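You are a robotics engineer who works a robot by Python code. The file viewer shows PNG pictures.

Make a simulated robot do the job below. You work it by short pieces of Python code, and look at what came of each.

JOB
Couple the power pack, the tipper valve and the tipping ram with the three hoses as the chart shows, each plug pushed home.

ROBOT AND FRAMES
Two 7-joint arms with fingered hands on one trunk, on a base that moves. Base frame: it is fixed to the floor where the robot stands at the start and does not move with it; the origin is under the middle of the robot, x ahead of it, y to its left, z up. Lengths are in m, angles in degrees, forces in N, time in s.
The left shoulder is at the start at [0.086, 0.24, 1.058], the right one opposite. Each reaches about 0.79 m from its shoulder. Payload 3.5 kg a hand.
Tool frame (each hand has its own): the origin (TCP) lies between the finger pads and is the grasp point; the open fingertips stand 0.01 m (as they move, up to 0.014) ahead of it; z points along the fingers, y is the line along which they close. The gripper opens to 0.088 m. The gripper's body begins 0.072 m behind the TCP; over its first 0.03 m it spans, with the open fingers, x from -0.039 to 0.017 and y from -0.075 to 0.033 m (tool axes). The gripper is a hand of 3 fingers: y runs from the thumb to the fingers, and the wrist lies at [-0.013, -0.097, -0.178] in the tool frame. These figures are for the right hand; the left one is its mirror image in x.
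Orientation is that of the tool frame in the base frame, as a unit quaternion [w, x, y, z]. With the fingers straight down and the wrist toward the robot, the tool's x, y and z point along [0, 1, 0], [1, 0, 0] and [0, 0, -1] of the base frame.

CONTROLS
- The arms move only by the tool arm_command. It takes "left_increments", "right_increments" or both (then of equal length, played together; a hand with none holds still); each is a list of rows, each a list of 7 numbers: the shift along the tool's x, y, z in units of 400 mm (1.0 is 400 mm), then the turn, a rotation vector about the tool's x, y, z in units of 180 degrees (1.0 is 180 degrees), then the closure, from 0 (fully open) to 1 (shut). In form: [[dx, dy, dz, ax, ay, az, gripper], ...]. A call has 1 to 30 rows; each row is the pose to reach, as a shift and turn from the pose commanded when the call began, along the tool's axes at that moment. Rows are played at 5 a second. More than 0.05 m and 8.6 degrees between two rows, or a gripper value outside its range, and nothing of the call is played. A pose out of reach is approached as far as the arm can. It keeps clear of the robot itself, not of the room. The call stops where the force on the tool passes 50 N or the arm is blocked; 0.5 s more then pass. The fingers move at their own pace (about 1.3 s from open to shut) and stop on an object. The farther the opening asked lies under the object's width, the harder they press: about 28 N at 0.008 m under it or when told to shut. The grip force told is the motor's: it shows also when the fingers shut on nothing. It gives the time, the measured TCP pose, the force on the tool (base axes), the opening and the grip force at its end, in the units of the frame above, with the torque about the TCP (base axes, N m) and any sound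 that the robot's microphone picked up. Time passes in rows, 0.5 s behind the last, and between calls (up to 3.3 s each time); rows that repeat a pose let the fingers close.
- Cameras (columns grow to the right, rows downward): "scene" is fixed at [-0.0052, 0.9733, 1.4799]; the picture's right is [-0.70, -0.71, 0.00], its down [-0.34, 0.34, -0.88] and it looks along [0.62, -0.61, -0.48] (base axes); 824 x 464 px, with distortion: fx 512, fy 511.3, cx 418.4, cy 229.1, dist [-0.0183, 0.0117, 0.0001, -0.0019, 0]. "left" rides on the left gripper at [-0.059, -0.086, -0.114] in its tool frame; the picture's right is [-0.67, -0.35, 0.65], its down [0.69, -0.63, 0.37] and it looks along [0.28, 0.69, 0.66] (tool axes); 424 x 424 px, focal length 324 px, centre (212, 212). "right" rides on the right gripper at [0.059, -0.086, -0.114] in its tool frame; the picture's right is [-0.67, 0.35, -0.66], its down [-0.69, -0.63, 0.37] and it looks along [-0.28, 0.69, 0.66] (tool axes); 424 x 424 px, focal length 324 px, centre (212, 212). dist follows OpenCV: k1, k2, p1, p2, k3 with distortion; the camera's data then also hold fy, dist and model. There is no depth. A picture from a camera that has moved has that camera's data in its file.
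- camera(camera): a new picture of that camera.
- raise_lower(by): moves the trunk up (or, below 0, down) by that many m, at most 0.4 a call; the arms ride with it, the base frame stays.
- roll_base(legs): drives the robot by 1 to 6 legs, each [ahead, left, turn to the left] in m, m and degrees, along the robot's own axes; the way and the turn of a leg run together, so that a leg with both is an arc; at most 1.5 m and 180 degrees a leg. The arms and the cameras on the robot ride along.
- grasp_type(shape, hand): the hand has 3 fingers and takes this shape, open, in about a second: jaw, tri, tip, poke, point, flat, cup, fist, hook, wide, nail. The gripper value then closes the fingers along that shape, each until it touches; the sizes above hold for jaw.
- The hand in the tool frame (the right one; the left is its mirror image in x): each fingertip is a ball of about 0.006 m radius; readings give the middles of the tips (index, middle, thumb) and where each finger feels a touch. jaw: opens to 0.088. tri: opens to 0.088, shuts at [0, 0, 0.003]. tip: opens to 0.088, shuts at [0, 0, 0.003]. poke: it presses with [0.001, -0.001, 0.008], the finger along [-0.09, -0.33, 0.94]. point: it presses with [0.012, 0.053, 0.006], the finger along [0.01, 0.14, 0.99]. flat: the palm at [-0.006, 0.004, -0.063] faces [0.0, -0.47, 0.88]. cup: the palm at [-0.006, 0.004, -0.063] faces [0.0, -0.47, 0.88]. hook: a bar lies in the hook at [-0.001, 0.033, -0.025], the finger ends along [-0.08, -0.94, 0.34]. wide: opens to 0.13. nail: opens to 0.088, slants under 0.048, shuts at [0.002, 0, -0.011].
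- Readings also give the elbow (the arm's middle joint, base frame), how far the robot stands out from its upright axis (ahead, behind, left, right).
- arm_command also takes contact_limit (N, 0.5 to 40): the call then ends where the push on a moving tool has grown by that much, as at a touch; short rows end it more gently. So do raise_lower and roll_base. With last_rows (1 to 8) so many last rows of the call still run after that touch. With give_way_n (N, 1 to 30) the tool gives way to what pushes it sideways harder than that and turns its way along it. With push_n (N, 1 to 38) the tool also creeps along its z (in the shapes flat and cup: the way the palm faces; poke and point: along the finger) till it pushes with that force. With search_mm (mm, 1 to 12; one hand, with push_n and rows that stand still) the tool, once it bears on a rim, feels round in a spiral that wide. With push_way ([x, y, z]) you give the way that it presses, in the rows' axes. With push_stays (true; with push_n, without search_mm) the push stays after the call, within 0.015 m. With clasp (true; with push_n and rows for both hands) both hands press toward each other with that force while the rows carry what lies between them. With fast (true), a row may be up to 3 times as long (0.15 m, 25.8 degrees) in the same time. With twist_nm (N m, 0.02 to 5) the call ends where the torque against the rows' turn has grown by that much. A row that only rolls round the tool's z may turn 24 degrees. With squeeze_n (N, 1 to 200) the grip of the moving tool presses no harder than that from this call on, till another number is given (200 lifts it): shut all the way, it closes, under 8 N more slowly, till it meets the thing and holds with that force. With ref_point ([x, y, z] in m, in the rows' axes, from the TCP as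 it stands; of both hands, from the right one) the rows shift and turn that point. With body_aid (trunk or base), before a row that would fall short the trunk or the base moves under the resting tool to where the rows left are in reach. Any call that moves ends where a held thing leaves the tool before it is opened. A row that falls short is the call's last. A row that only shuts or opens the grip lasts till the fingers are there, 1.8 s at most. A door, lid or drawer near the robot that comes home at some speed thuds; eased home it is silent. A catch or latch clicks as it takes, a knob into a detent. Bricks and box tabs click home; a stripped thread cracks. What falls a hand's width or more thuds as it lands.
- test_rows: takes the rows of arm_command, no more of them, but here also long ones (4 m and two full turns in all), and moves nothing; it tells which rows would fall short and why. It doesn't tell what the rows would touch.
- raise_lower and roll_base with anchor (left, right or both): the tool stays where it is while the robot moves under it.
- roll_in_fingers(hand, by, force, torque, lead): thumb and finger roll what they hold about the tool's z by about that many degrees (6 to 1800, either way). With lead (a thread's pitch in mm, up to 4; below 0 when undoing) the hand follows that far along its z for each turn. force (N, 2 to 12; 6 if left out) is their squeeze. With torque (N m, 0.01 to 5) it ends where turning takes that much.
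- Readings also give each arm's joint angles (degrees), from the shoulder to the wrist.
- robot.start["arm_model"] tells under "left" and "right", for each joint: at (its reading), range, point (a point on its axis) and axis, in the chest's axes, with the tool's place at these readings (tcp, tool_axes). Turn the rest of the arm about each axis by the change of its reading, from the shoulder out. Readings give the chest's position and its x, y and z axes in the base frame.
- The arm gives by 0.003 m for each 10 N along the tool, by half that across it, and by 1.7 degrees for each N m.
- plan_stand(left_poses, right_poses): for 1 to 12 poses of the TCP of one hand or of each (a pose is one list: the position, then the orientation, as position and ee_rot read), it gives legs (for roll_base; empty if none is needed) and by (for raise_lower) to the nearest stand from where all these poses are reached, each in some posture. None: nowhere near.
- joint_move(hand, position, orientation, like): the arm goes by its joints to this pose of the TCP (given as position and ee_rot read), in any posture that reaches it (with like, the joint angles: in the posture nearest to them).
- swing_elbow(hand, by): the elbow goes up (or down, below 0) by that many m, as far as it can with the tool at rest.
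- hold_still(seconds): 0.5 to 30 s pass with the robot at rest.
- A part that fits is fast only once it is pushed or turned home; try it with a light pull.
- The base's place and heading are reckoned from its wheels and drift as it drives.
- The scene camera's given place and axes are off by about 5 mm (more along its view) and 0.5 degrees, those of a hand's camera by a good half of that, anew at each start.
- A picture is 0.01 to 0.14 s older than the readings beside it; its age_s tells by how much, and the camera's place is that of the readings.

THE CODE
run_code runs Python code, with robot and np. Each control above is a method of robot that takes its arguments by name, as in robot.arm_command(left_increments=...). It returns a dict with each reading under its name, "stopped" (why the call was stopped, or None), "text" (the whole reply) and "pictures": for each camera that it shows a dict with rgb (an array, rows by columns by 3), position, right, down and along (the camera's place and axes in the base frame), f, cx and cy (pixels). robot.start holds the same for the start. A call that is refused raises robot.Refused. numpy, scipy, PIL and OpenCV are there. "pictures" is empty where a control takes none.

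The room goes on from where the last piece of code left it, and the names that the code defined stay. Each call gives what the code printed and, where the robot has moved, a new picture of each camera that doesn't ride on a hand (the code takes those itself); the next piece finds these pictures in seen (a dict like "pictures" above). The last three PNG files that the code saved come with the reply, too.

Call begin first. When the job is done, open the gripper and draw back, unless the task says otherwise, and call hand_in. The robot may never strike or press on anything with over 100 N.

Request:
begin()

```text
The code runs in /workdir/runs/start0.
time_s: 0.0
left_position: [0.4055, 0.3869, 1.165]
left_ee_rot: [0.0, 0.707, 0.707, -0.001]
left_wrist_force: [0.0, -0.7, 0.1]
left_ft_torque: [0.0, 0.01, -0.03]
left_gripper_width: 0.0877
left_gripper_force: 0.0
left_shape: jaw
left_fingertips: [[-0.0052, 0.0493, 0.0019], [0.009, 0.0495, 0.0035], [-0.0003, -0.0498, 0.0014]]
left_joint angles: [12.6, 105.7, 50.2, 107.3, 143.2, -120.0, 72.5]
left_elbow: [0.1255, 0.5227, 1.1575]
right_position: [0.4059, 0.0104, 1.2616]
right_ee_rot: [-0.001, 0.707, 0.707, -0.001]
right_wrist_force: [0.6, -0.2, -0.4]
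right_ft_torque: [-0.02, -0.01, 0.01]
right_gripper_width: 0.0874
right_gripper_force: 0.1
right_shape: jaw
right_fingertips: [[0.0054, 0.049, 0.0012], [-0.0091, 0.0496, 0.0031], [-0.0007, -0.0501, 0.0006]]
right_joint angles: [162.4, 47.2, -86.2, 87.7, -106.3, 116.3, -143.9]
right_elbow: [0.2453, -0.2717, 1.3531]
trunk travel left (down, up): [-0.15, 0.305]
robot x, y, heading: [-0.0014, 0.001, -0.0]
stands out: [0.47, 0.234, 0.593, 0.327]
chest position: [0.047, 0.0014, 1.0667]
chest axes: [[0.9696, -0.0004, -0.2446], [0.0, 1.0, -0.0015], [0.2446, 0.0014, 0.9696]]
at 0 s; pictures: scene
```

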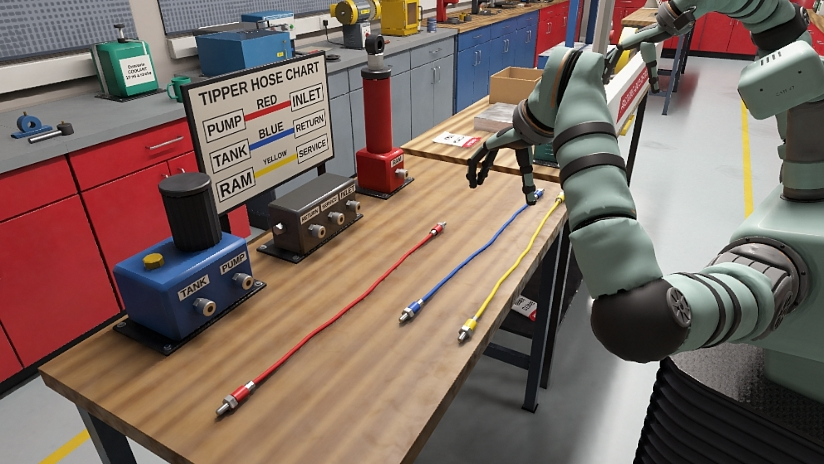

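```python
import numpy as np, cv2, json
from PIL import Image
s=robot.start
print(s.keys())
print(json.dumps(s['arm_model'],default=lambda o:np.array(o).tolist()))
p=s['pictures']['scene']
print({k:v for k,v in p.items() if k!='rgb'})
im=Image.fromarray(p['rgb']); im.crop((100,30,480,370)).resize((1520,1360),Image.LANCZOS).save('a.png')
L=robot.camera(camera='left')['pictures']['left']; R=robot.camera(camera='right')['pictures']['right']
print({k:v for k,v in L.items() if k!='rgb'})
Image.fromarray(np.hstack([L['rgb'],R['rgb']])).resize((1696,848),Image.LANCZOS).save('b.png')
```

```text
dict_keys(['stopped', 'text', 'time_s', 'left_position', 'left_ee_rot', 'left_wrist_force', 'left_ft_torque', 'left_gripper_width', 'left_gripper_force', 'left_shape', 'left_fingertips', 'left_joint angles', 'left_elbow', 'right_position', 'right_ee_rot', 'right_wrist_force', 'right_ft_torque', 'right_gripper_width', 'right_gripper_force', 'right_shape', 'right_fingertips', 'right_joint angles', 'right_elbow', 'trunk travel left (down, up)', 'robot x, y, heading', 'stands out', 'chest position', 'chest axes', 'pictures', 'arm_model'])
{"left": {"at": [12.64, 105.71, 50.21, 107.33, 143.24, -119.99, 72.45], "range": [[-66.0, 170.0], [-23.0, 147.0], [-147.0, 147.0], [2.0, 144.0], [-164.0, 164.0], [-164.0, 164.0], [-172.0, 172.0]], "point": [[0.0367, 0.1714, 0.0009], [0.041, 0.2387, 0.0015], [0.0414, 0.3256, 0.0261], [0.0555, 0.5213, 0.1083], [0.099, 0.4981, 0.1906], [0.183, 0.3969, 0.3338], [0.2259, 0.397, 0.2994]], "axis": [[0.0012, -0.9549, -0.2969], [0.9752, -0.0646, 0.2117], [-0.0045, -0.9621, -0.2728], [0.891, 0.12, -0.4379], [-0.432, 0.5205, -0.7365], [-0.9065, -0.261, -0.3318], [-0.7802, -0.0018, 0.6256]], "slides": [false, false, false, false, false, false, false], "tcp": [0.3208,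 0.3847, 0.1853], "tool_axes": [[-0.0007, 1.0, 0.002], [0.9691, 0.0002, 0.2466], [0.2466, 0.0022, -0.9691]]}, "right": {"at": [162.36, 47.18, -86.24, 87.73, -106.29, 116.26, -143.94], "range": [[-66.0, 170.0], [-23.0, 147.0], [-147.0, 147.0], [2.0, 144.0], [-164.0, 164.0], [-164.0, 164.0], [-172.0, 172.0]], "point": [[0.0368, -0.1746, 0.0004], [0.0427, -0.2305, 0.0375], [0.0662, -0.2517, 0.1221], [0.1235, -0.2732, 0.3259], [0.1399, -0.1931, 0.3761], [0.1589, -0.0061, 0.4259], [0.2018, -0.006, 0.3915]], "axis": [[-0.0005, -0.9558, 0.2942], [0.9539, -0.0888, -0.2868], [0.2598, -0.2348, 0.9367], [-0.9617, 0.0252, 0.2731], [0.0979, 0.9616, 0.2563], [0.0697, 0.7019, -0.7088], [0.7795, 0.0026, -0.6264]], "slides": [false, false, false, false, false, false, false], "tcp": [0.2965, 0.0071, 0.2774], "tool_axes": [[-0.0013, 1.0, 0.0026], [0.9694, 0.0007, 0.2456], [0.2456, 0.0028, -0.9694]]}}
{'position': array([-0.0052,  0.9733,  1.4799]), 'right': array([-0.7023, -0.7119,  0.    ]), 'down': array([-0.3443,  0.3397, -0.8752]), 'along': array([ 0.6231, -0.6147, -0.4837]), 'f': 512.0, 'cx': 418.4, 'cy': 229.1, 'fy': 511.3, 'dist': array([-0.0183,  0.0117,  0.0001, -0.0019,  0.    ]), 'model': 'radial', 'age_s': 0.07}
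{'position': array([0.3208, 0.3303, 1.2805]), 'right': array([-0.3485, -0.6708, -0.6547]), 'down': array([-0.6297,  0.6849, -0.3666]), 'along': array([ 0.6943,  0.2844, -0.6611]), 'f': 324.3, 'cx': 212.0, 'cy': 212.0, 'age_s': 0.046}
at 0 s; pictures: a.png, b.png
```

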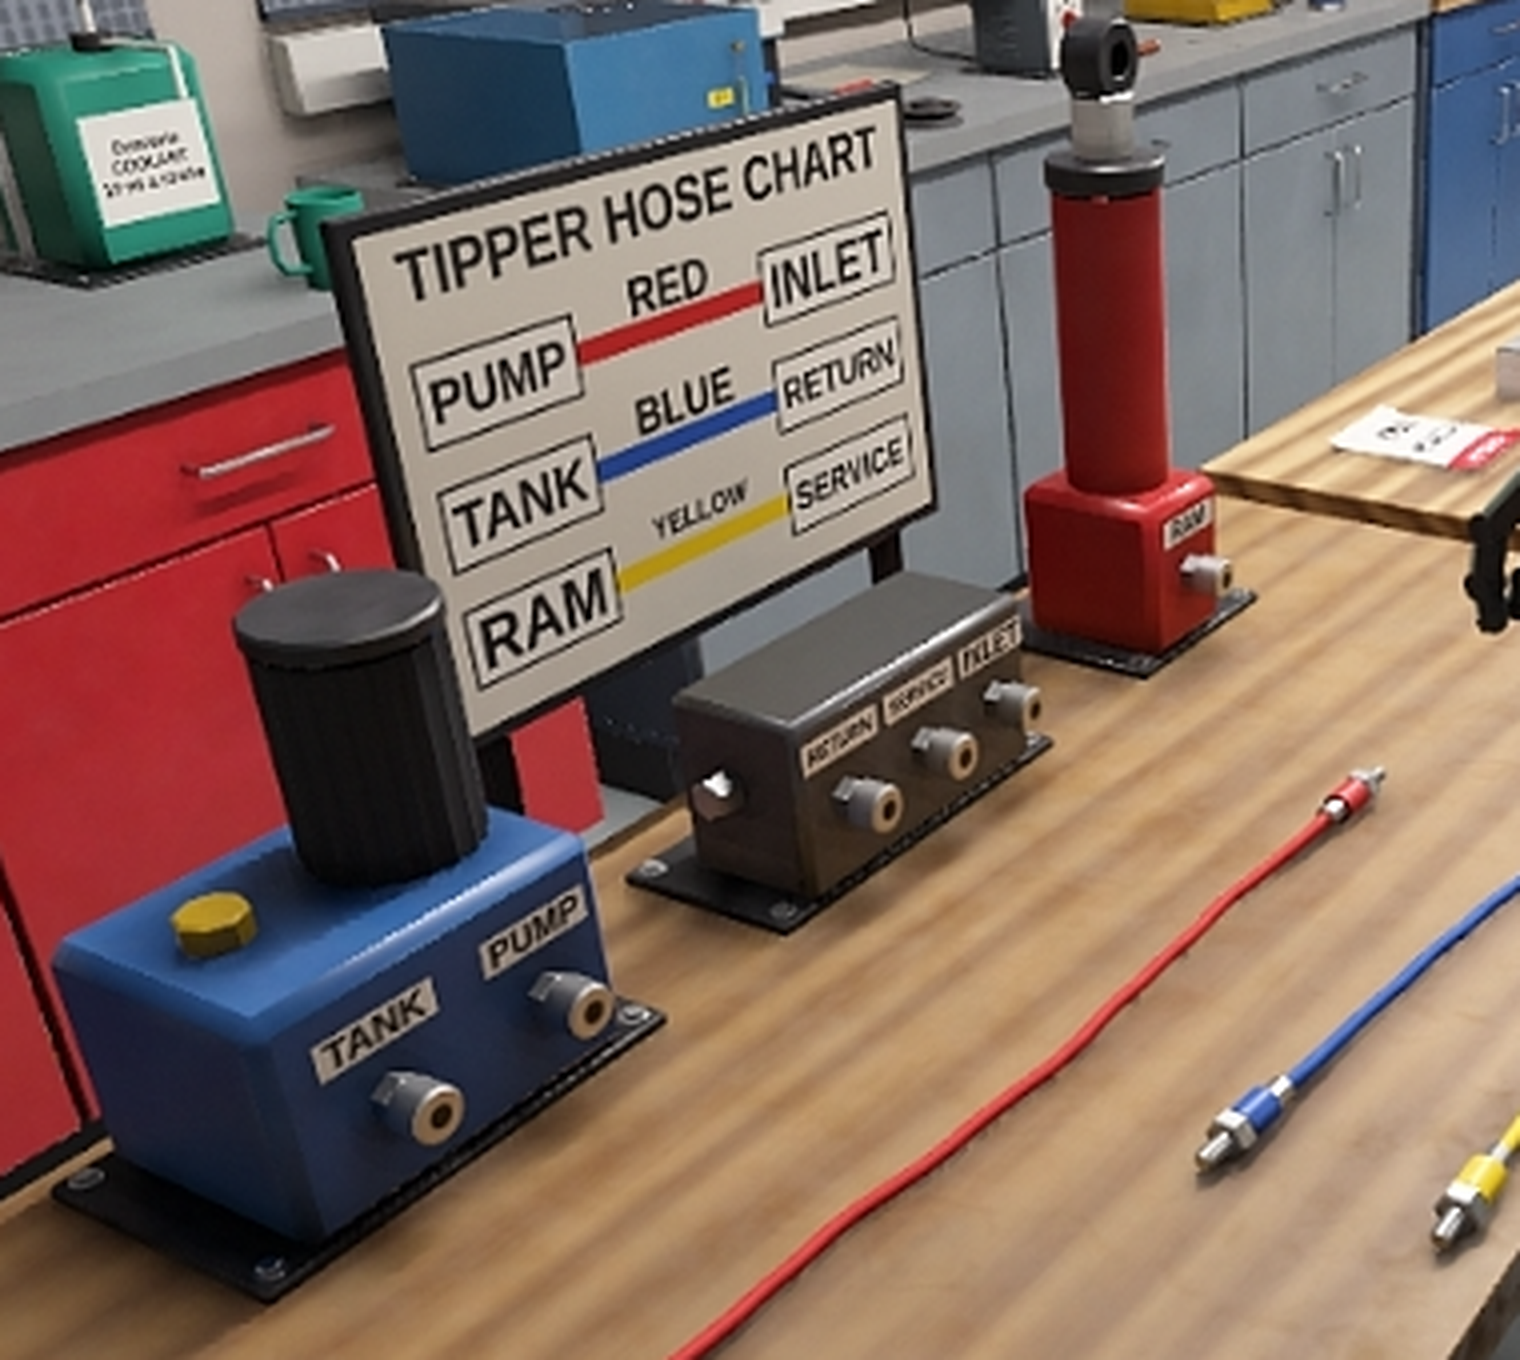

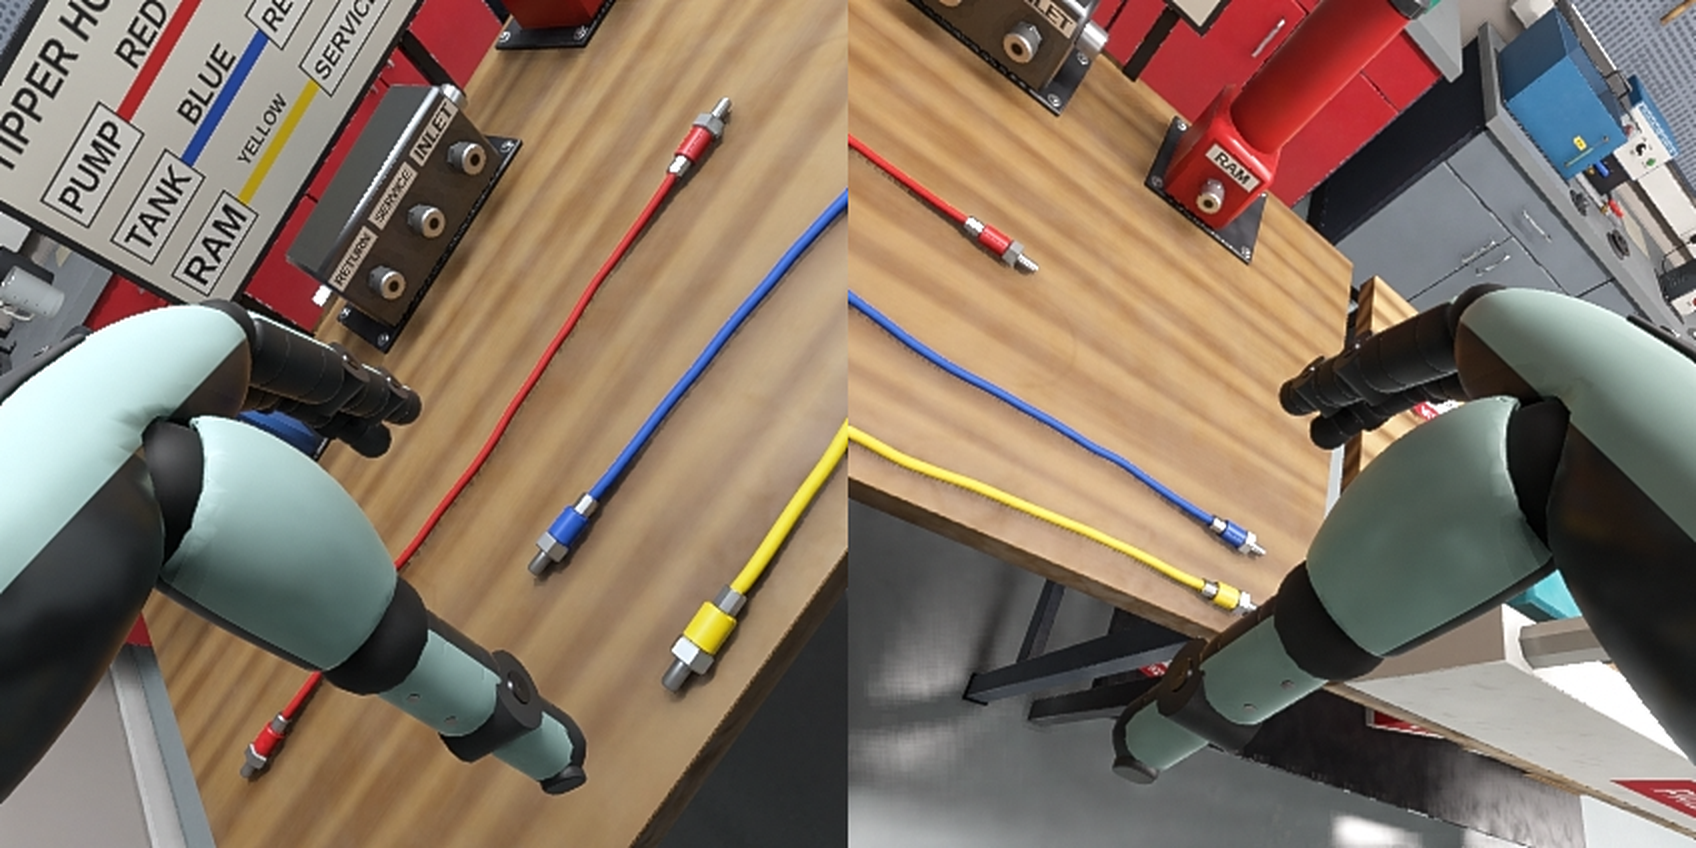

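```python
from scipy.spatial.transform import Rotation as Rot
from scipy.optimize import least_squares
np.set_printoptions(precision=4,suppress=True,linewidth=150)
def ray(c,u,v):
    fy=c.get('fy',c['f'])
    if 'dist' in c and c['dist'] is not None:
        K=np.array([[c['f'],0,c['cx']],[0,fy,c['cy']],[0,0,1.]])
        x,y=cv2.undistortPoints(np.array([[[u,v]]],float),K,np.array(c['dist'],float))[0,0]
    else: x,y=(u-c['cx'])/c['f'],(v-c['cy'])/fy
    d=np.array(c['along'])+x*np.array(c['right'])+y*np.array(c['down'])
    return np.array(c['position'],float),d/np.linalg.norm(d)
def proj(c,P):
    P=np.atleast_2d(P)-c['position']
    z=P@c['along']; x=P@c['right']/z; y=P@c['down']/z
    if 'dist' in c and c['dist'] is not None:
        k1,k2,p1,p2,k3=c['dist']; r=x*x+y*y; s=1+k1*r+k2*r*r+k3*r**3
        x,y=x*s+2*p1*x*y+p2*(r+2*x*x), y*s+p1*(r+2*y*y)+2*p2*x*y
    return np.stack([c['f']*x+c['cx'],c.get('fy',c['f'])*y+c['cy']],-1).squeeze()
def tri(*obs):
    A=np.zeros((3,3));b=np.zeros(3);rs=[]
    for c,u,v in obs:
        o,d=ray(c,u,v);M=np.eye(3)-np.outer(d,d);A+=M;b+=M@o;rs.append((o,M))
    P=np.linalg.solve(A,b)
    return P,np.array([np.linalg.norm(M@(P-o)) for o,M in rs])
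def onz(c,u,v,z):
    o,d=ray(c,u,v);return o+d*(z-o[2])/d[2]
S0=p;L0=L;R0=R
def sc(u,v): return (S0,100+u/4-.375,30+v/4-.375)
def l0(u,v): return (L0,u/2-.25,v/2-.25)
def r0(u,v): return (R0,(u-848)/2-.25,v/2-.25)
print('RETURN',tri(sc(886,809),l0(392,286)))
print('SERVICE',tri(sc(960,757),l0(431,222)))
print('INLET',tri(sc(1035,708),l0(473,159),r0(1017,47)))
print('RAM',tri(sc(1226,577),r0(1207,203)))
print('red R sleeve',tri(sc(1349,795),l0(694,145),r0(994,240)))
print('red R tip',tri(sc(1383,772),l0(728,100),r0(1037,269)))
print('blue L sleeve',tri(sc(1257,1110),l0(567,526)))
print('yellow L sleeve',tri(sc(1480,1178),l0(709,627)))
print('red L sleeve',tri((S0,241,394),l0(265,742)))
```

```text
RETURN (array([0.8443, 0.437 , 0.9351]), array([0.0043, 0.0043]))
SERVICE (array([0.8671, 0.3698, 0.9344]), array([0.0047, 0.0047]))
INLET (array([0.8854, 0.3016, 0.9369]), array([0.0063, 0.0019, 0.0044]))
RAM (array([0.9505, 0.0806, 0.9355]), array([0.0042, 0.0042]))
red R sleeve (array([0.7364, 0.1831, 0.8872]), array([0.0043, 0.0008, 0.0035]))
red R tip (array([0.7477, 0.1419, 0.8843]), array([0.0057, 0.0007, 0.0052]))
blue L sleeve (array([0.5519, 0.4396, 0.8892]), array([0.004, 0.004]))
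yellow L sleeve (array([0.4447, 0.4042, 0.8892]), array([0.0031, 0.0031]))
red L sleeve (array([0.5839, 0.7745, 0.8909]), array([0.0062, 0.0062]))
at 0 s; pictures: none, as the robot has not moved
```

```python
ZT=0.876
for n,o,z in [('TANK',sc(438,1113),.935),('PUMP',sc(592,1012),.935),
 ('pp plate FL',sc(270,1298),ZT),('pp plate FR',sc(667,1024),ZT),('pp plate BL',sc(52,1198),ZT),
 ('v plate FL',sc(789,933),ZT),('v plate FR',sc(1053,746),ZT),('v plate BL',sc(626,883),ZT),
 ('ram plate FL',sc(1144,678),ZT),('ram plate FR',sc(1257,598),ZT),
 ('table BL',(S0,38,369),ZT),('table front',(S0,402,463),ZT),('table front',(S0,520,280),ZT),('table front',(S0,566,207),ZT),('table left',(S0,170,463),ZT),
 ('blueR',r0(1234,535),.888),('blueR tip',r0(1265,552),.888),('yelR',r0(1226,595),.888),('table BR',r0(1352,263),ZT),('table R',r0(1330,480),ZT),
 ('redL tip',(S0,218,413),.888),('blueL tip',l0(533,573),.888),('yelL tip',l0(670,688),.888)]:
    print(n,onz(*o,z))
# top view
def topview(c,z,x0=0.25,x1=1.15,y0=-0.35,y1=1.05,res=0.001):
    xs=np.arange(x1,x0,-res);ys=np.arange(y1,y0,-res)
    X,Y=np.meshgrid(xs,ys,indexing='ij')
    P=np.stack([X.ravel(),Y.ravel(),np.full(X.size,z)],1)
    uv=proj(c,P).astype(np.float32).reshape(X.shape+(2,))
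    bad=((P-c['position'])@c['along']).reshape(X.shape)<0.02
    uv[bad]=-10
    return cv2.remap(c['rgb'],uv[...,0],uv[...,1],cv2.INTER_CUBIC)
t=topview(S0,0.885).copy()
for x in np.arange(0.3,1.15,.1):
    r=int((1.15-x)*1000);cv2.line(t,(0,r),(1400,r),(255,255,255),1);cv2.putText(t,'%.1f'%x,(0,r),0,.6,(0,255,0),2)
for y in np.arange(-0.3,1.05,.1):
    r=int((1.05-y)*1000);cv2.line(t,(r,0),(r,900),(255,255,255),1);cv2.putText(t,'%.1f'%y,(r,20),0,.6,(0,255,0),2)
Image.fromarray(t).save('a.png')
```

```text
TANK [0.7497 0.7345 0.935 ]
PUMP [0.7726 0.6498 0.935 ]
pp plate FL [0.7592 0.8163 0.876 ]
pp plate FR [0.8203 0.5928 0.876 ]
pp plate BL [0.8939 0.8608 0.876 ]
v plate FL [0.8502 0.5012 0.876 ]
v plate FR [0.9212 0.2586 0.876 ]
v plate BL [0.96  0.538 0.876]
ram plate FL [0.956  0.1506 0.876 ]
ram plate FR [1.0004 0.0001 0.876 ]
table BL [0.8718 0.9806 0.876 ]
table front [0.3273 0.6757 0.876 ]
table front [0.4698 0.2092 0.876 ]
table front [ 0.584  -0.1583  0.876 ]
table left [0.5447 0.8965 0.876 ]
blueR [ 0.6819 -0.163   0.888 ]
blueR tip [ 0.6926 -0.2027  0.888 ]
yelR [ 0.6251 -0.1844  0.888 ]
table BR [ 1.2306 -0.1315  0.876 ]
table R [ 0.8483 -0.2489  0.876 ]
redL tip [0.5681 0.8154 0.888 ]
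blueL tip [0.5467 0.4814 0.888 ]
yelL tip [0.4345 0.4449 0.888 ]
at 0 s; pictures: a.png
```

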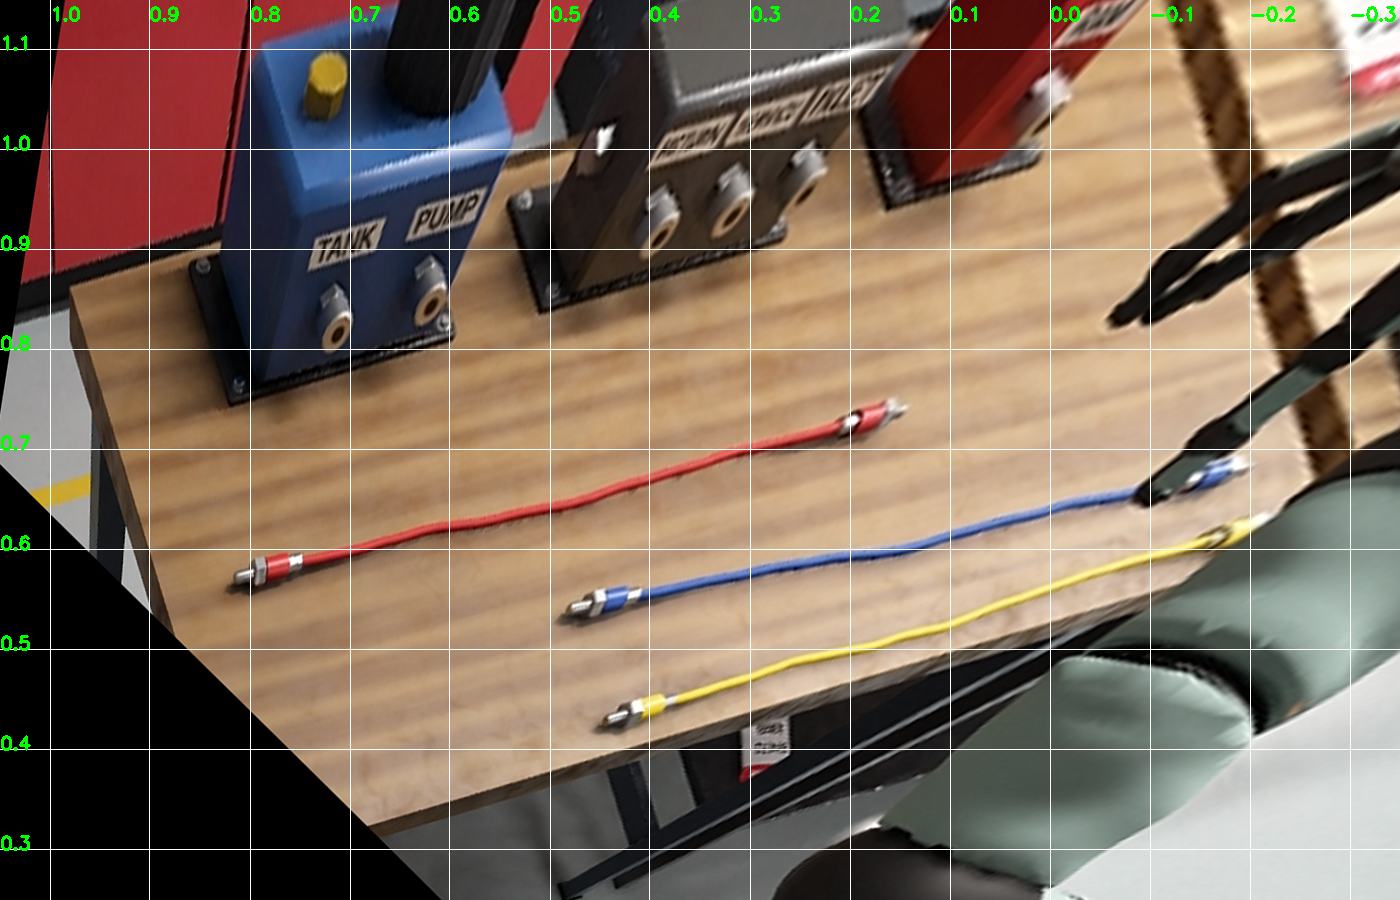

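```python
TH=np.radians(16.8)
U=np.array([np.cos(TH),np.sin(TH),0]);V=np.array([-np.sin(TH),np.cos(TH),0]);Z=np.array([0,0,1.])
def W(u,v,z): return U*u+V*v+Z*z
def T(P): P=np.asarray(P);return np.array([P@U,P@V,P[2]])
def q2R(q): return Rot.from_quat([q[1],q[2],q[3],q[0]]).as_matrix()
def R2q(R): q=Rot.from_matrix(R).as_quat();return [q[3],q[0],q[1],q[2]]
last=dict(robot.start)
def upd(r):
    for k,v in r.items(): last[k]=v
    return r
def pose(h): return np.array(last[h+'_position'],float),q2R(last[h+'_ee_rot'])
def Rgrip(h,ang,tilt,roll=0):
    # plug axis direction ang (deg, bench frame; 0 = toward sockets), fingers lean toward plug tip by tilt
    a=np.cos(np.radians(ang))*U+np.sin(np.radians(ang))*V
    t=np.radians(tilt)
    z=-Z*np.cos(t)+a*np.sin(t)
    x=(a*np.cos(t)+Z*np.sin(t))*(1 if h=='left' else -1)
    R=np.stack([x,np.cross(z,x),z],1)
    return Rot.from_rotvec(a*np.radians(roll)).as_matrix()@R
def PQ(P,R): return [float(x) for x in list(P)+R2q(R)]
for tilt in [0,20,35]:
    lp=[PQ(W(.78,.57,.888),Rgrip('left',90,tilt)),PQ(W(.905,.3955,.935),Rgrip('left',0,tilt)),PQ(W(.85,.3955,.935),Rgrip('left',0,tilt))]
    rp=[PQ(W(.76,-.04,.888),Rgrip('right',-90,tilt)),PQ(W(.905,.03,.935),Rgrip('right',0,tilt))]
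    for kw in [dict(left_poses=lp),dict(right_poses=rp),dict(left_poses=lp,right_poses=rp)]:
        r=robot.plan_stand(**kw);print(tilt,list(kw),r['text'])
print(r.keys())
```

```text
0 ['left_poses'] legs: [[0.225, 0.3, 0.0]]
by: 0.0
0 ['right_poses'] legs: [[0.3, 0.225, 0.0], [0.0, 0.0, 15.0]]
by: 0.0
0 ['left_poses', 'right_poses'] legs: [[0.3, 0.225, 0.0], [0.0, 0.0, 15.0]]
by: 0.0
20 ['left_poses'] legs: [[0.225, 0.225, 0.0]]
by: 0.0
20 ['right_poses'] legs: [[0.3, 0.225, 0.0]]
by: 0.0
20 ['left_poses', 'right_poses'] legs: [[0.3, 0.225, 0.0]]
by: 0.0
35 ['left_poses'] legs: [[0.15, 0.225, 0.0]]
by: 0.0
35 ['right_poses'] legs: [[0.3, 0.15, 0.0]]
by: 0.0
35 ['left_poses', 'right_poses'] legs: [[0.3, 0.15, 0.0]]
by: 0.0
dict_keys(['stopped', 'text', 'legs', 'by', 'pictures'])
at 0 s; pictures: scene
```

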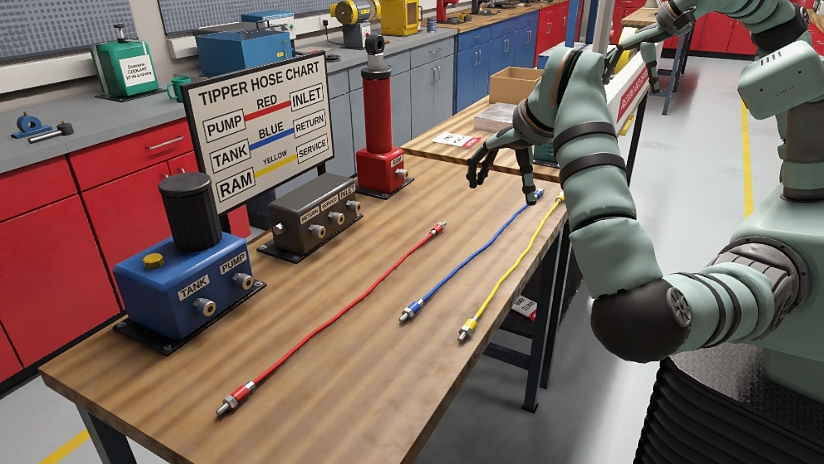

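```python
AM=robot.start['arm_model']
def chest(): return np.array(last['chest position']),np.array(last['chest axes']).T
def fk_c(h,q):
    m=AM[h];R=np.eye(3);t=np.zeros(3);pts=[]
    for i in range(7):
        pt=np.array(m['point'][i]);ax=np.array(m['axis'][i]);ax=ax/np.linalg.norm(ax)
        pts.append(R@pt+t)
        Ri=Rot.from_rotvec(ax*np.radians(q[i]-m['at'][i])).as_matrix()
        t=R@(pt-Ri@pt)+t;R=R@Ri
    return R@np.array(m['tcp'])+t,R@np.array(m['tool_axes']).T,np.array(pts)
def fk(h,q,ch=None):
    cp,cR=ch or chest();P,R,pts=fk_c(h,q);return cp+cR@P,cR@R,cp+pts@cR.T
def ik(h,P,R,q0,ch=None,w=1e-4):
    rg=np.array(AM[h]['range']);q0=np.clip(np.array(q0,float),rg[:,0]+3.1,rg[:,1]-3.1)
    def f(q):
        p,r,_=fk(h,q,ch);return np.r_[p-P,0.2*Rot.from_matrix(r@R.T).as_rotvec(),w*np.radians(q-q0)]
    s=least_squares(f,q0,bounds=(rg[:,0]+3,rg[:,1]-3),max_nfev=60,x_scale=50.)
    return s.x,np.linalg.norm(s.fun[:6])
for h in ['left','right']:
    P,R,pts=fk(h,last[h+'_joint angles']);print(P,pose(h)[0]);print(pts)
    print(fk_c(h,np.zeros(7)))
def mkrows(h,wps,grip,step=0.03,astep=6.0,start=None,hold=0):
    P0,R0=start or pose(h);rows=[];Pa,Ra=P0,R0
    for (P,R) in wps:
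        if R is None:R=Ra
        rv=Rot.from_matrix(Ra.T@R).as_rotvec()
        n=max(1,int(np.ceil(max(np.linalg.norm(P-Pa)/step,np.degrees(np.linalg.norm(rv))/astep))))
        for i in range(1,n+1):
            Pi=Pa+(P-Pa)*i/n;Ri=Ra@Rot.from_rotvec(rv*i/n).as_matrix()
            rows.append([float(x) for x in np.r_[R0.T@(Pi-P0)/0.4,Rot.from_matrix(R0.T@Ri).as_rotvec()/np.pi,grip]])
        Pa,Ra=P,R
    rows+= [rows[-1]]*hold
    return rows
G={'left':0.0,'right':0.0}
def brief(r,h):
    print(h,'t=%.1f'%r['time_s'],'stop:',r['stopped'],'uvz',T(r[h+'_position']),'F',np.round(T(r[h+'_wrist_force']),1),'M',np.round(T(r[h+'_ft_torque']),2),'w',r[h+'_gripper_width'],'g',r[h+'_gripper_force'],'q',r[h+'_joint angles'])
    known=('time_s','left_','right_','trunk travel','robot x','stands out','chest ','at ')
    for l in r['text'].split('\n'):
        if l and (not l.startswith(known) or 'touch' in l or 'mean' in l): print('   |',l)
def move(h,wps,grip=None,step=0.03,astep=6.0,hold=0,**kw):
    if isinstance(wps,tuple): wps=[wps]
    if grip is not None:G[h]=grip
    rows=mkrows(h,wps,G[h],step,astep,hold=hold)
    assert len(rows)<=30,len(rows)
    r=upd(robot.arm_command(**{h+'_increments':rows},**kw));brief(r,h);return r
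def test(h,wps,step=0.05,astep=8.5):
    if isinstance(wps,tuple): wps=[wps]
    rows=mkrows(h,wps,G[h],step,astep)
    r=robot.test_rows(**{h+'_increments':rows});print(r['text']);return r
def cam(h): return robot.camera(camera=h)['pictures'][h]
def show(cs,name='a.png',k=2):
    ims=[cv2.resize(c['rgb'],None,fx=k,fy=k,interpolation=cv2.INTER_CUBIC) for c in cs]
    Image.fromarray(np.hstack(ims)).save(name)
```

```text
[0.4035 0.3865 1.1671] [0.4055 0.3869 1.165 ]
[[0.0828 0.1728 1.0583]
 [0.0871 0.2401 1.0578]
 [0.0935 0.327  1.0814]
 [0.1273 0.5229 1.1573]
 [0.1897 0.4998 1.2264]
 [0.3063 0.3989 1.3449]
 [0.3395 0.399  1.301 ]]
(array([ 0.0092,  0.2274, -0.7864]), array([[-0.0006,  0.8004, -0.5995],
       [ 1.    ,  0.0014,  0.001 ],
       [ 0.0015, -0.5995, -0.8004]]), array([[ 0.0367,  0.1714,  0.0009],
       [ 0.0366,  0.2388,  0.001 ],
       [ 0.0369,  0.2389, -0.0893],
       [ 0.0663,  0.2392, -0.3   ],
       [ 0.0377,  0.2394, -0.3915],
       [ 0.0383,  0.2397, -0.586 ],
       [ 0.0384,  0.2398, -0.6409]]))
[0.4021 0.0088 1.2637] [0.4059 0.0104 1.2616]
[[ 0.0828 -0.1732  1.0583]
 [ 0.0976 -0.2291  1.093 ]
 [ 0.141  -0.2502  1.1693]
 [ 0.2463 -0.2715  1.353 ]
 [ 0.2744 -0.1914  1.3977]
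 [ 0.3049 -0.0043  1.4413]
 [ 0.3381 -0.0043  1.3974]]
(array([ 0.0094, -0.2281, -0.7872]), array([[-0.0005,  0.8005, -0.5994],
       [ 1.    ,  0.0013,  0.0008],
       [ 0.0014, -0.5994, -0.8005]]), array([[ 0.0368, -0.1746,  0.0004],
       [ 0.0369, -0.2419,  0.0003],
       [ 0.0371, -0.2418, -0.09  ],
       [ 0.0665, -0.2415, -0.3008],
       [ 0.0379, -0.2413, -0.3924],
       [ 0.0384, -0.2411, -0.5868],
       [ 0.0386, -0.2409, -0.6418]]))
at 0 s; pictures: none, as the robot has not moved
```

```python
P,R=pose('right')
R1=Rot.from_rotvec([0,np.radians(55),0]).as_matrix()@R
P1=np.array([0.30,-0.10,1.2])
test('right',(P1,R1))
```

```text
every row is in reach
right fingertips at the last pose, as now bent (base frame): [[0.324, -0.096, 1.159], [0.324, -0.11, 1.158], [0.269, -0.101, 1.241]]
at 0 s; pictures: scene
```

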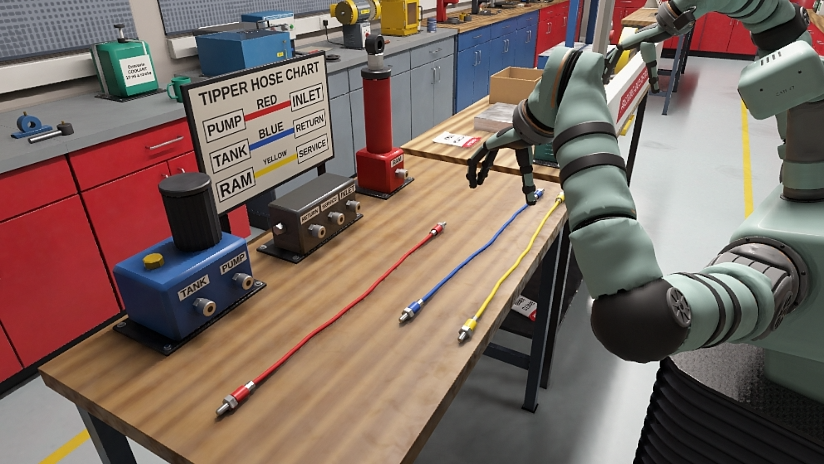

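```python
r=move('right',(P1,R1))
print(r['text'])
c1=cam('right');show([c1])
```

```text
right t=2.5 stop: None uvz [ 0.2558 -0.1817  1.1986] F [ 0.8 -0.7 -0.4] M [ 0.02  0.   -0.04] w 0.0875 g 0.0 q [146.4, 64.3, -83.6, 99.6, -80.1, 139.7, -157.3]
   | right joints allow a turn about the tool's z of: [30.0, -70.0]
time_s: 2.5
left_position: [0.4066, 0.3869, 1.1652]
left_ee_rot: [0.0, 0.707, 0.707, -0.002]
left_wrist_force: [0.4, -0.1, -0.1]
left_ft_torque: [0.0, 0.03, 0.0]
left_gripper_width: 0.0877
left_gripper_force: 0.0
left_shape: jaw
left_fingertips: [[-0.0052, 0.0493, 0.0019], [0.009, 0.0495, 0.0035], [-0.0003, -0.0498, 0.0014]]
left_joint angles: [12.6, 105.7, 50.2, 107.3, 143.3, -120.0, 72.4]
left_elbow: [0.1255, 0.5227, 1.1575]
right_position: [0.2974, -0.1, 1.1986]
right_ee_rot: [-0.327, 0.627, 0.627, -0.326]
right_wrist_force: [1.0, -0.4, -0.4]
right_ft_torque: [0.02, 0.01, -0.04]
right_gripper_width: 0.0875
right_gripper_force: 0.0
right_shape: jaw
right_fingertips: [[0.0054, 0.049, 0.0012], [-0.0091, 0.0496, 0.0031], [-0.0007, -0.0501, 0.0006]]
right_joint angles: [146.4, 64.3, -83.6, 99.6, -80.1, 139.7, -157.3]
right_elbow: [0.2804, -0.3655, 1.2951]
right joints allow a turn about the tool's z of: [30.0, -70.0]
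trunk travel left (down, up): [-0.15, 0.305]
robot x, y, heading: [-0.0014, 0.001, -0.0]
stands out: [0.47, 0.234, 0.592, 0.428]
chest position: [0.0466, 0.0012, 1.0674]
chest axes: [[0.9696, -0.0001, -0.2447], [0.0, 1.0, -0.0005], [0.2447, 0.0005, 0.9696]]
at 2 s; pictures: scene, a.png
```

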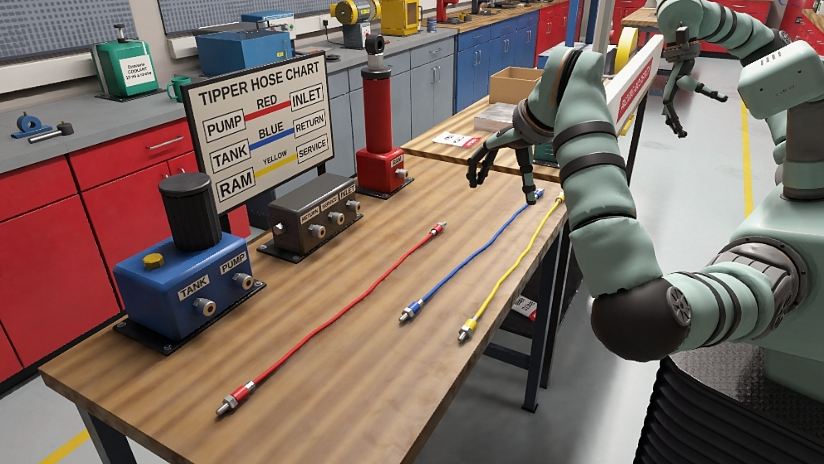

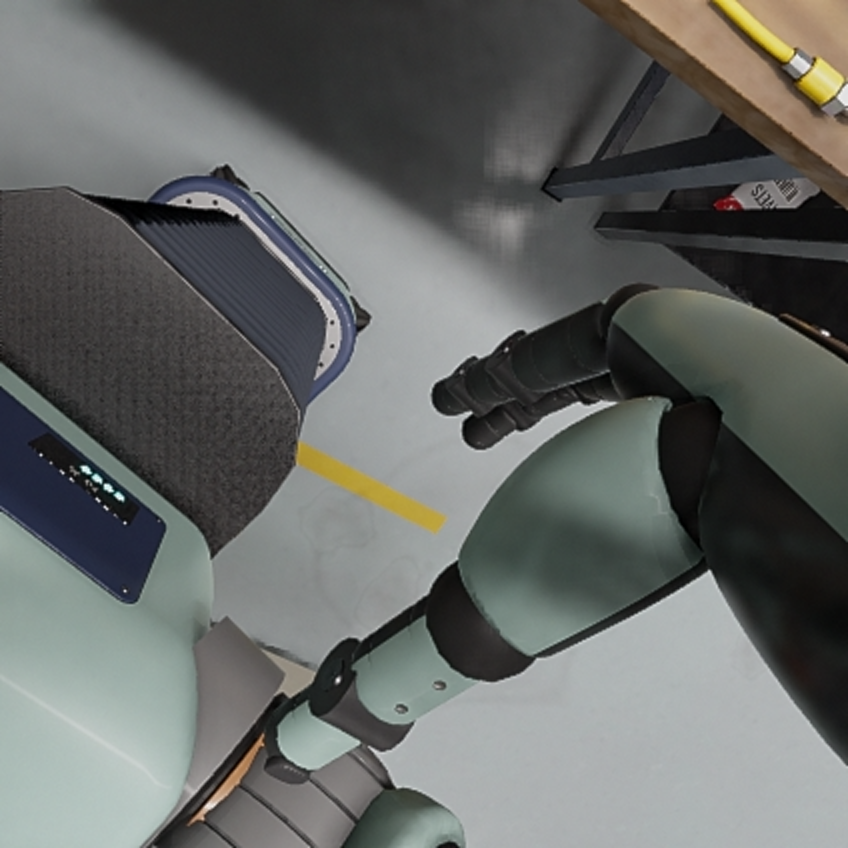

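```python
def h2(c,u,v,k=2): return (c,(u+.5)/k-.5,(v+.5)/k-.5)
for z in [0.05,0.2]:
    print(z,[onz(*h2(c1,*uv),z) for uv in [(220,167),(368,318),(300,240),(350,360),(160,190)]])
for z in [0.8,0.85,0.9,0.95]:
    print(z,[onz(*h2(c1,*uv),z) for uv in [(70,187),(115,215),(265,360),(302,415),(295,465),(215,553)]],proj(S0,onz(*h2(c1,70,187),z)),proj(S0,onz(*h2(c1,115,215),z)))
print('leg',T(onz(*h2(c1,545,188),0)),T(onz(*h2(c1,597,228),0)))
print('edge',T(onz(*h2(c1,583,0),.845)),T(onz(*h2(c1,848,240),.845)))
print(T(onz(*h2(c1,818,82),.888)))
```

```text
0.05 [array([0.207 , 0.1929, 0.05  ]), array([ 0.2131, -0.1854,  0.05  ]), array([0.2214, 0.0076, 0.05  ]), array([ 0.1286, -0.2215,  0.05  ]), array([0.099 , 0.2377, 0.05  ])]
0.2 [array([0.2229, 0.1656, 0.2   ]), array([ 0.2283, -0.1686,  0.2   ]), array([0.2356, 0.0019, 0.2   ]), array([ 0.1537, -0.2005,  0.2   ]), array([0.1275, 0.2052, 0.2   ])]
0.8 [array([0.1949, 0.1201, 0.8   ]), array([0.2034, 0.0856, 0.8   ]), array([ 0.2032, -0.0684,  0.8   ]), array([ 0.191 , -0.1225,  0.8   ]), array([ 0.1541, -0.1503,  0.8   ]), array([ 0.042, -0.16 ,  0.8  ])] [661.0541 351.929 ] [664.0869 341.2595]
0.85 [array([0.2087, 0.1051, 0.85  ]), array([0.2165, 0.0737, 0.85  ]), array([ 0.2163, -0.0658,  0.85  ]), array([ 0.2053, -0.1149,  0.85  ]), array([ 0.1717, -0.1401,  0.85  ]), array([ 0.0702, -0.1489,  0.85  ])] [663.2069 324.6833] [665.9219 315.5795]
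0.9 [array([0.2226, 0.09  , 0.9   ]), array([0.2295, 0.0619, 0.9   ]), array([ 0.2294, -0.0633,  0.9   ]), array([ 0.2195, -0.1073,  0.9   ]), array([ 0.1894, -0.1299,  0.9   ]), array([ 0.0983, -0.1378,  0.9   ])] [665.3669 297.0672] [667.7702 289.4307]
0.95 [array([0.2365, 0.075 , 0.95  ]), array([0.2426, 0.0501, 0.95  ]), array([ 0.2425, -0.0607,  0.95  ]), array([ 0.2337, -0.0997,  0.95  ]), array([ 0.2071, -0.1197,  0.95  ]), array([ 0.1265, -0.1267,  0.95  ])] [667.5318 269.0785] [669.6302 262.805 ]
leg [ 0.5419 -0.4183  0.    ] [ 0.5343 -0.553   0.    ]
edge [ 0.5111 -0.1967  0.845 ] [ 0.4915 -0.4671  0.845 ]
[ 0.5399 -0.3512  0.888 ]
at 2 s; pictures: none, as the robot has not moved
```

```python
r=upd(robot.roll_base(legs=[[0,0,16.8],[0.15,0.25,0],[0.09,0,0]]))
print(r['stopped'],r['robot x, y, heading'],T(np.r_[r['robot x, y, heading'][:2],0]),r['stands out'])
c1=cam('right');c2=cam('left');show([c2,c1])
```

```text
None [0.1515, 0.3178, 17.2] [0.2369 0.2604 0.    ] [0.469, 0.255, 0.593, 0.427]
at 7 s; pictures: scene, a.png
```

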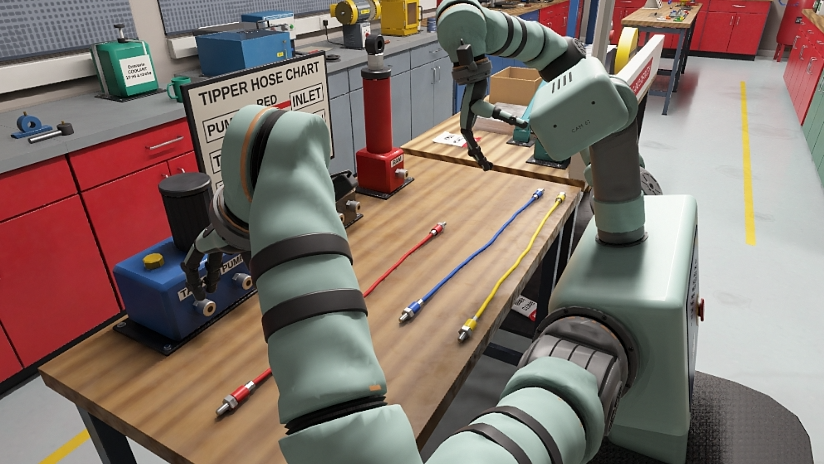

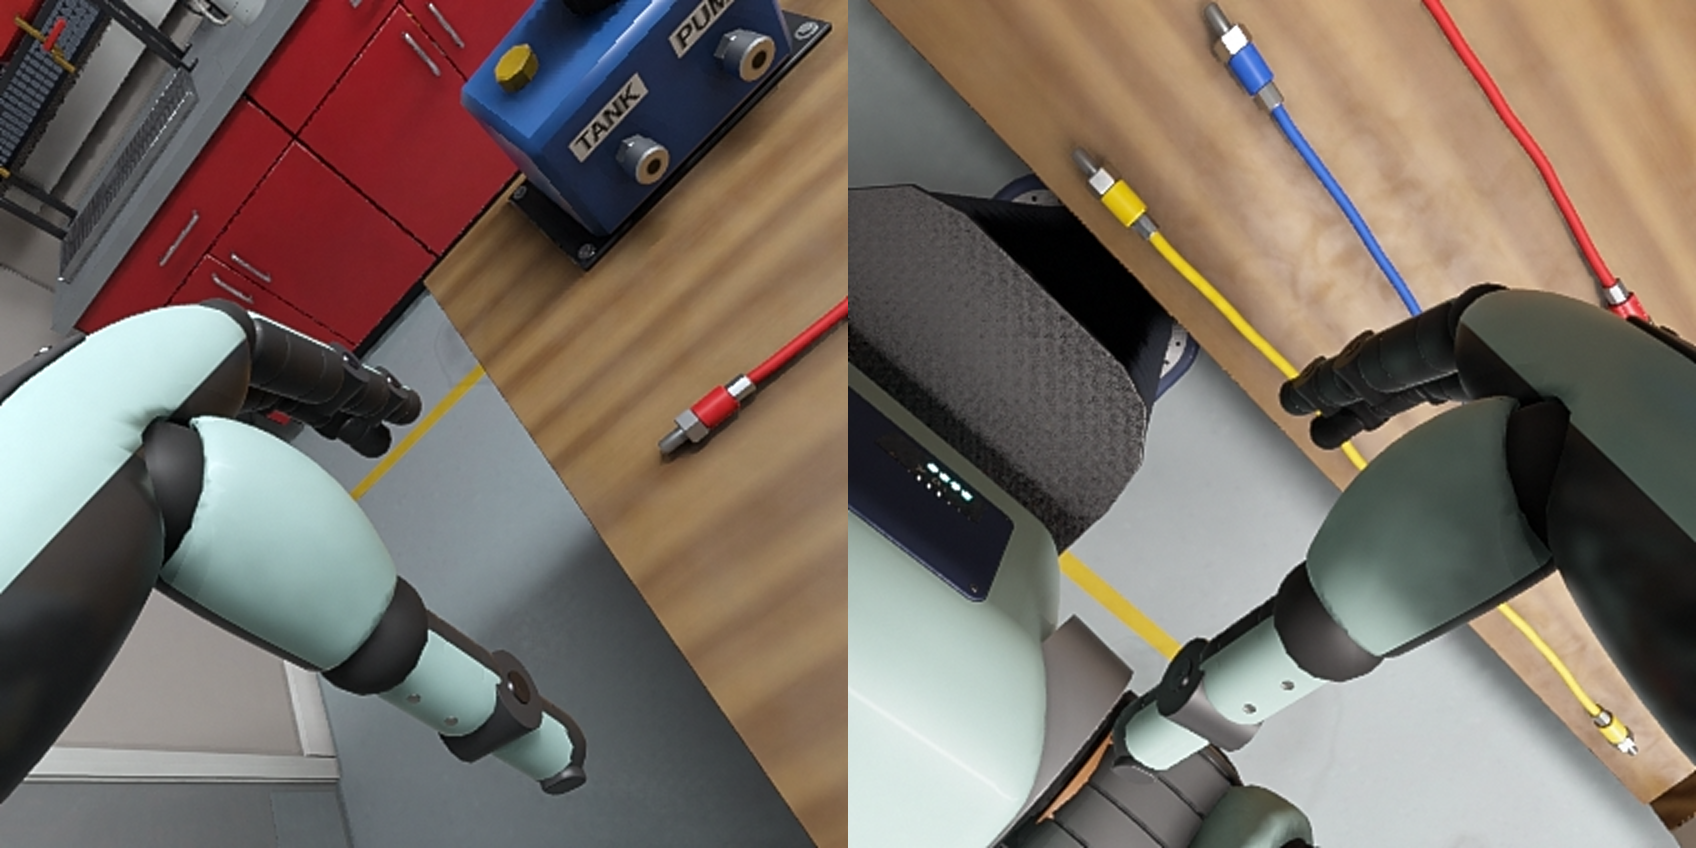

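```python
for tilt in [0,15,25]:
    print('tilt',tilt)
    q=last['left_joint angles']
    for n,P,a in [('above',W(.78,.57,1.0),90),('pick',W(.78,.57,.888),90),('mid',W(.8,.48,.96),45),('pre',W(.86,.3955,.935),0),('in',W(.91,.3955,.935),0),('tank',W(.91,.483,.935),0),('bluepick',W(.655,.259,.888),90)]:
        q,e=ik('left',P,Rgrip('left',a,tilt),q);pts=fk('left',q)[2]
        print(n,np.round(q),'err %.4f'%e,'elbow',T(pts[3]),'wr',T(pts[5]))
    q=[12.6,105.7,-50.2,107.3,-143.2,120,-72.5]
    for n,P,a in [('above',W(.76,-.04,1.0),-90),('pick',W(.76,-.04,.888),-90),('mid',W(.8,0,.96),-45),('pre',W(.86,.03,.935),0),('in',W(.91,.03,.935),0),('ret',W(.91,.171,.935),0)]:
        q,e=ik('right',P,Rgrip('right',a,tilt),q);pts=fk('right',q)[2]
        print(n,np.round(q),'err %.4f'%e,'elbow',T(pts[3]),'wr',T(pts[5]))
print(T(onz(*h2(c2,715,406),.888)),T(onz(*h2(c2,664,449),.888)),T(onz(*h2(c2,757,59),.935)),T(onz(*h2(c2,653,166),.935)))
```

```text
tilt 0
above [-22. 133.  39. 107. 111. -53.  61.] err 0.0000 elbow [0.4343 0.7135 1.2377] wr [0.6831 0.5826 1.1779]
pick [-36. 139.  34. 110.  83. -34.  78.] err 0.0000 elbow [0.4722 0.6989 1.2227] wr [0.6831 0.5826 1.0659]
mid [-47. 141.  58.  94. 143. -43.  -8.] err 0.0000 elbow [0.4948 0.6885 1.2091] wr [0.7404 0.5575 1.1379]
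pre [-63. 144.  75.  89. 160. -48. -58.] err 0.0903 elbow [0.5181 0.6865 1.1727] wr [0.7602 0.5433 1.1134]
in [-63. 144.  74.  87. 160. -44. -63.] err 0.1240 elbow [0.5181 0.6867 1.1723] wr [0.7664 0.5544 1.1132]
tank [-63. 144.  72.  78. 161. -55. -63.] err 0.0996 elbow [0.5181 0.6871 1.1714] wr [0.7854 0.594  1.1213]
bluepick [-63. 144.  58. 141. 161.  54. -52.] err 0.1526 elbow [0.5174 0.6908 1.1655] wr [0.5394 0.4627 0.992 ]
above [  69.   89.  -33.  119. -133.   95. -158.] err 0.0000 elbow [ 0.4671 -0.2502  1.1058] wr [ 0.6631 -0.0526  1.1778]
pick [  54.   85.  -36.  123. -143.   81. -147.] err 0.0000 elbow [ 0.46   -0.256   1.0602] wr [ 0.6631 -0.0526  1.0658]
mid [ 148.   80. -144.  115.  -91.   24. -169.] err 0.0458 elbow [ 0.4824 -0.1849  1.2494] wr [ 0.6972 -0.0444  1.1201]
pre [ 127.   52. -144.   60. -150.  -80.  -77.] err 0.0000 elbow [ 0.6005 -0.0793  1.2043] wr [ 0.8727 -0.0669  1.1128]
in [ 113.   40. -137.   25. -141. -103.  -65.] err 0.0000 elbow [ 0.6371 -0.0386  1.1282] wr [ 0.9227 -0.0669  1.1128]
ret [ 119.   29. -138.   32. -144.  -87.  -62.] err 0.0000 elbow [0.641  0.0275 1.1459] wr [0.9227 0.0741 1.1128]
tilt 15
above [-22. 140.  39. 109. 104. -62.  70.] err 0.0000 elbow [0.451  0.6841 1.2577] wr [0.6831 0.5361 1.1751]
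pick [-41. 143.  41. 112.  79. -54.  87.] err 0.0000 elbow [0.4923 0.6813 1.2216] wr [0.6831 0.5361 1.0631]
mid [-40. 142.  53. 104. 111. -37.  13.] err 0.0000 elbow [0.4863 0.6846 1.2248] wr [0.7075 0.5246 1.1351]
pre [-63. 144.  75.  92. 150. -38. -64.] err 0.0647 elbow [0.5181 0.6865 1.1726] wr [0.7508 0.5314 1.1064]
in [-63. 144.  74.  89. 153. -34. -70.] err 0.0990 elbow [0.5181 0.6868 1.1721] wr [0.7589 0.5446 1.1056]
tank [-63. 144.  70.  79. 161. -46. -75.] err 0.0701 elbow [0.5181 0.6875 1.1706] wr [0.7828 0.5931 1.1104]
bluepick [-63. 144.  58. 141. 161.  59. -66.] err 0.1853 elbow [0.5174 0.6908 1.1654] wr [0.5393 0.4629 0.9918]
above [  83.   85.  -47.  122. -149.  110. -165.] err 0.0000 elbow [ 0.4965 -0.2333  1.1179] wr [ 0.6631 -0.0062  1.175 ]
pick [  68.   82.  -51.  125. -159.   98. -152.] err 0.0000 elbow [ 0.4945 -0.2389  1.0692] wr [ 0.6631 -0.0062  1.063 ]
mid [ 150.   79. -144.  115. -102.   27. -169.] err 0.0151 elbow [ 0.4833 -0.1799  1.2552] wr [ 0.6947 -0.034   1.1263]
pre [ 134.   60. -144.   78. -160.  -55.  -95.] err 0.0000 elbow [ 0.5692 -0.1117  1.2306] wr [ 0.8262 -0.0669  1.11  ]
in [ 125.   52. -140.   58. -155.  -67.  -91.] err 0.0000 elbow [ 0.6024 -0.084   1.1957] wr [ 0.8762 -0.0669  1.11  ]
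ret [ 129.   38. -139.   61. -155.  -54.  -85.] err 0.0000 elbow [ 0.6186 -0.0085  1.2069] wr [0.8763 0.0741 1.11  ]
tilt 25
above [-29. 142.  48. 109.  99. -75.  76.] err 0.0000 elbow [0.4682 0.678  1.2498] wr [0.6831 0.5063 1.1665]
pick [-51. 144.  54. 112.  79. -72.  90.] err 0.0000 elbow [0.5077 0.6821 1.1992] wr [0.6831 0.5063 1.0545]
mid [-44. 140.  60. 110.  89. -43.  31.] err 0.0000 elbow [0.4874 0.6904 1.2161] wr [0.6864 0.5035 1.1265]
pre [-63. 144.  74.  95. 143. -30. -66.] err 0.0492 elbow [0.5181 0.6866 1.1723] wr [0.7431 0.5238 1.0984]
in [-63. 144.  73.  92. 148. -27. -74.] err 0.0839 elbow [0.5181 0.6869 1.1717] wr [0.7529 0.5386 1.0979]
tank [-63. 144.  69.  81. 161. -39. -84.] err 0.0521 elbow [0.5181 0.6879 1.17  ] wr [0.7796 0.5907 1.1009]
bluepick [-63. 144.  58. 141. 161.  64. -77.] err 0.2057 elbow [0.5175 0.6907 1.1656] wr [0.5396 0.462  0.9929]
above [ 101.   84.  -70.  123. -153.  112. -163.] err 0.0000 elbow [ 0.5075 -0.2177  1.1543] wr [0.6631 0.0237 1.1665]
pick [  97.   81.  -87.  126. -161.   98. -144.] err 0.0000 elbow [ 0.5213 -0.2147  1.1298] wr [0.6631 0.0237 1.0545]
mid [ 144.   83. -134.  118. -117.   37. -169.] err 0.0000 elbow [ 0.4828 -0.1938  1.2365] wr [ 0.6864 -0.0235  1.1265]
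pre [ 135.   65. -144.   87. -161.  -41. -110.] err 0.0049 elbow [ 0.5532 -0.1314  1.2343] wr [ 0.7992 -0.0705  1.0987]
in [ 129.   58. -141.   71. -158.  -50. -106.] err 0.0000 elbow [ 0.5842 -0.1037  1.2134] wr [ 0.8464 -0.0669  1.1015]
ret [ 133.   42. -139.   73. -157.  -36. -100.] err 0.0000 elbow [ 0.6066 -0.0238  1.2261] wr [0.8464 0.0741 1.1015]
[0.7875 0.5777 0.888 ] [0.788  0.6194 0.888 ] [0.9381 0.3981 0.935 ] [0.9381 0.4889 0.935 ]
at 7 s; pictures: none, as the robot has not moved
```

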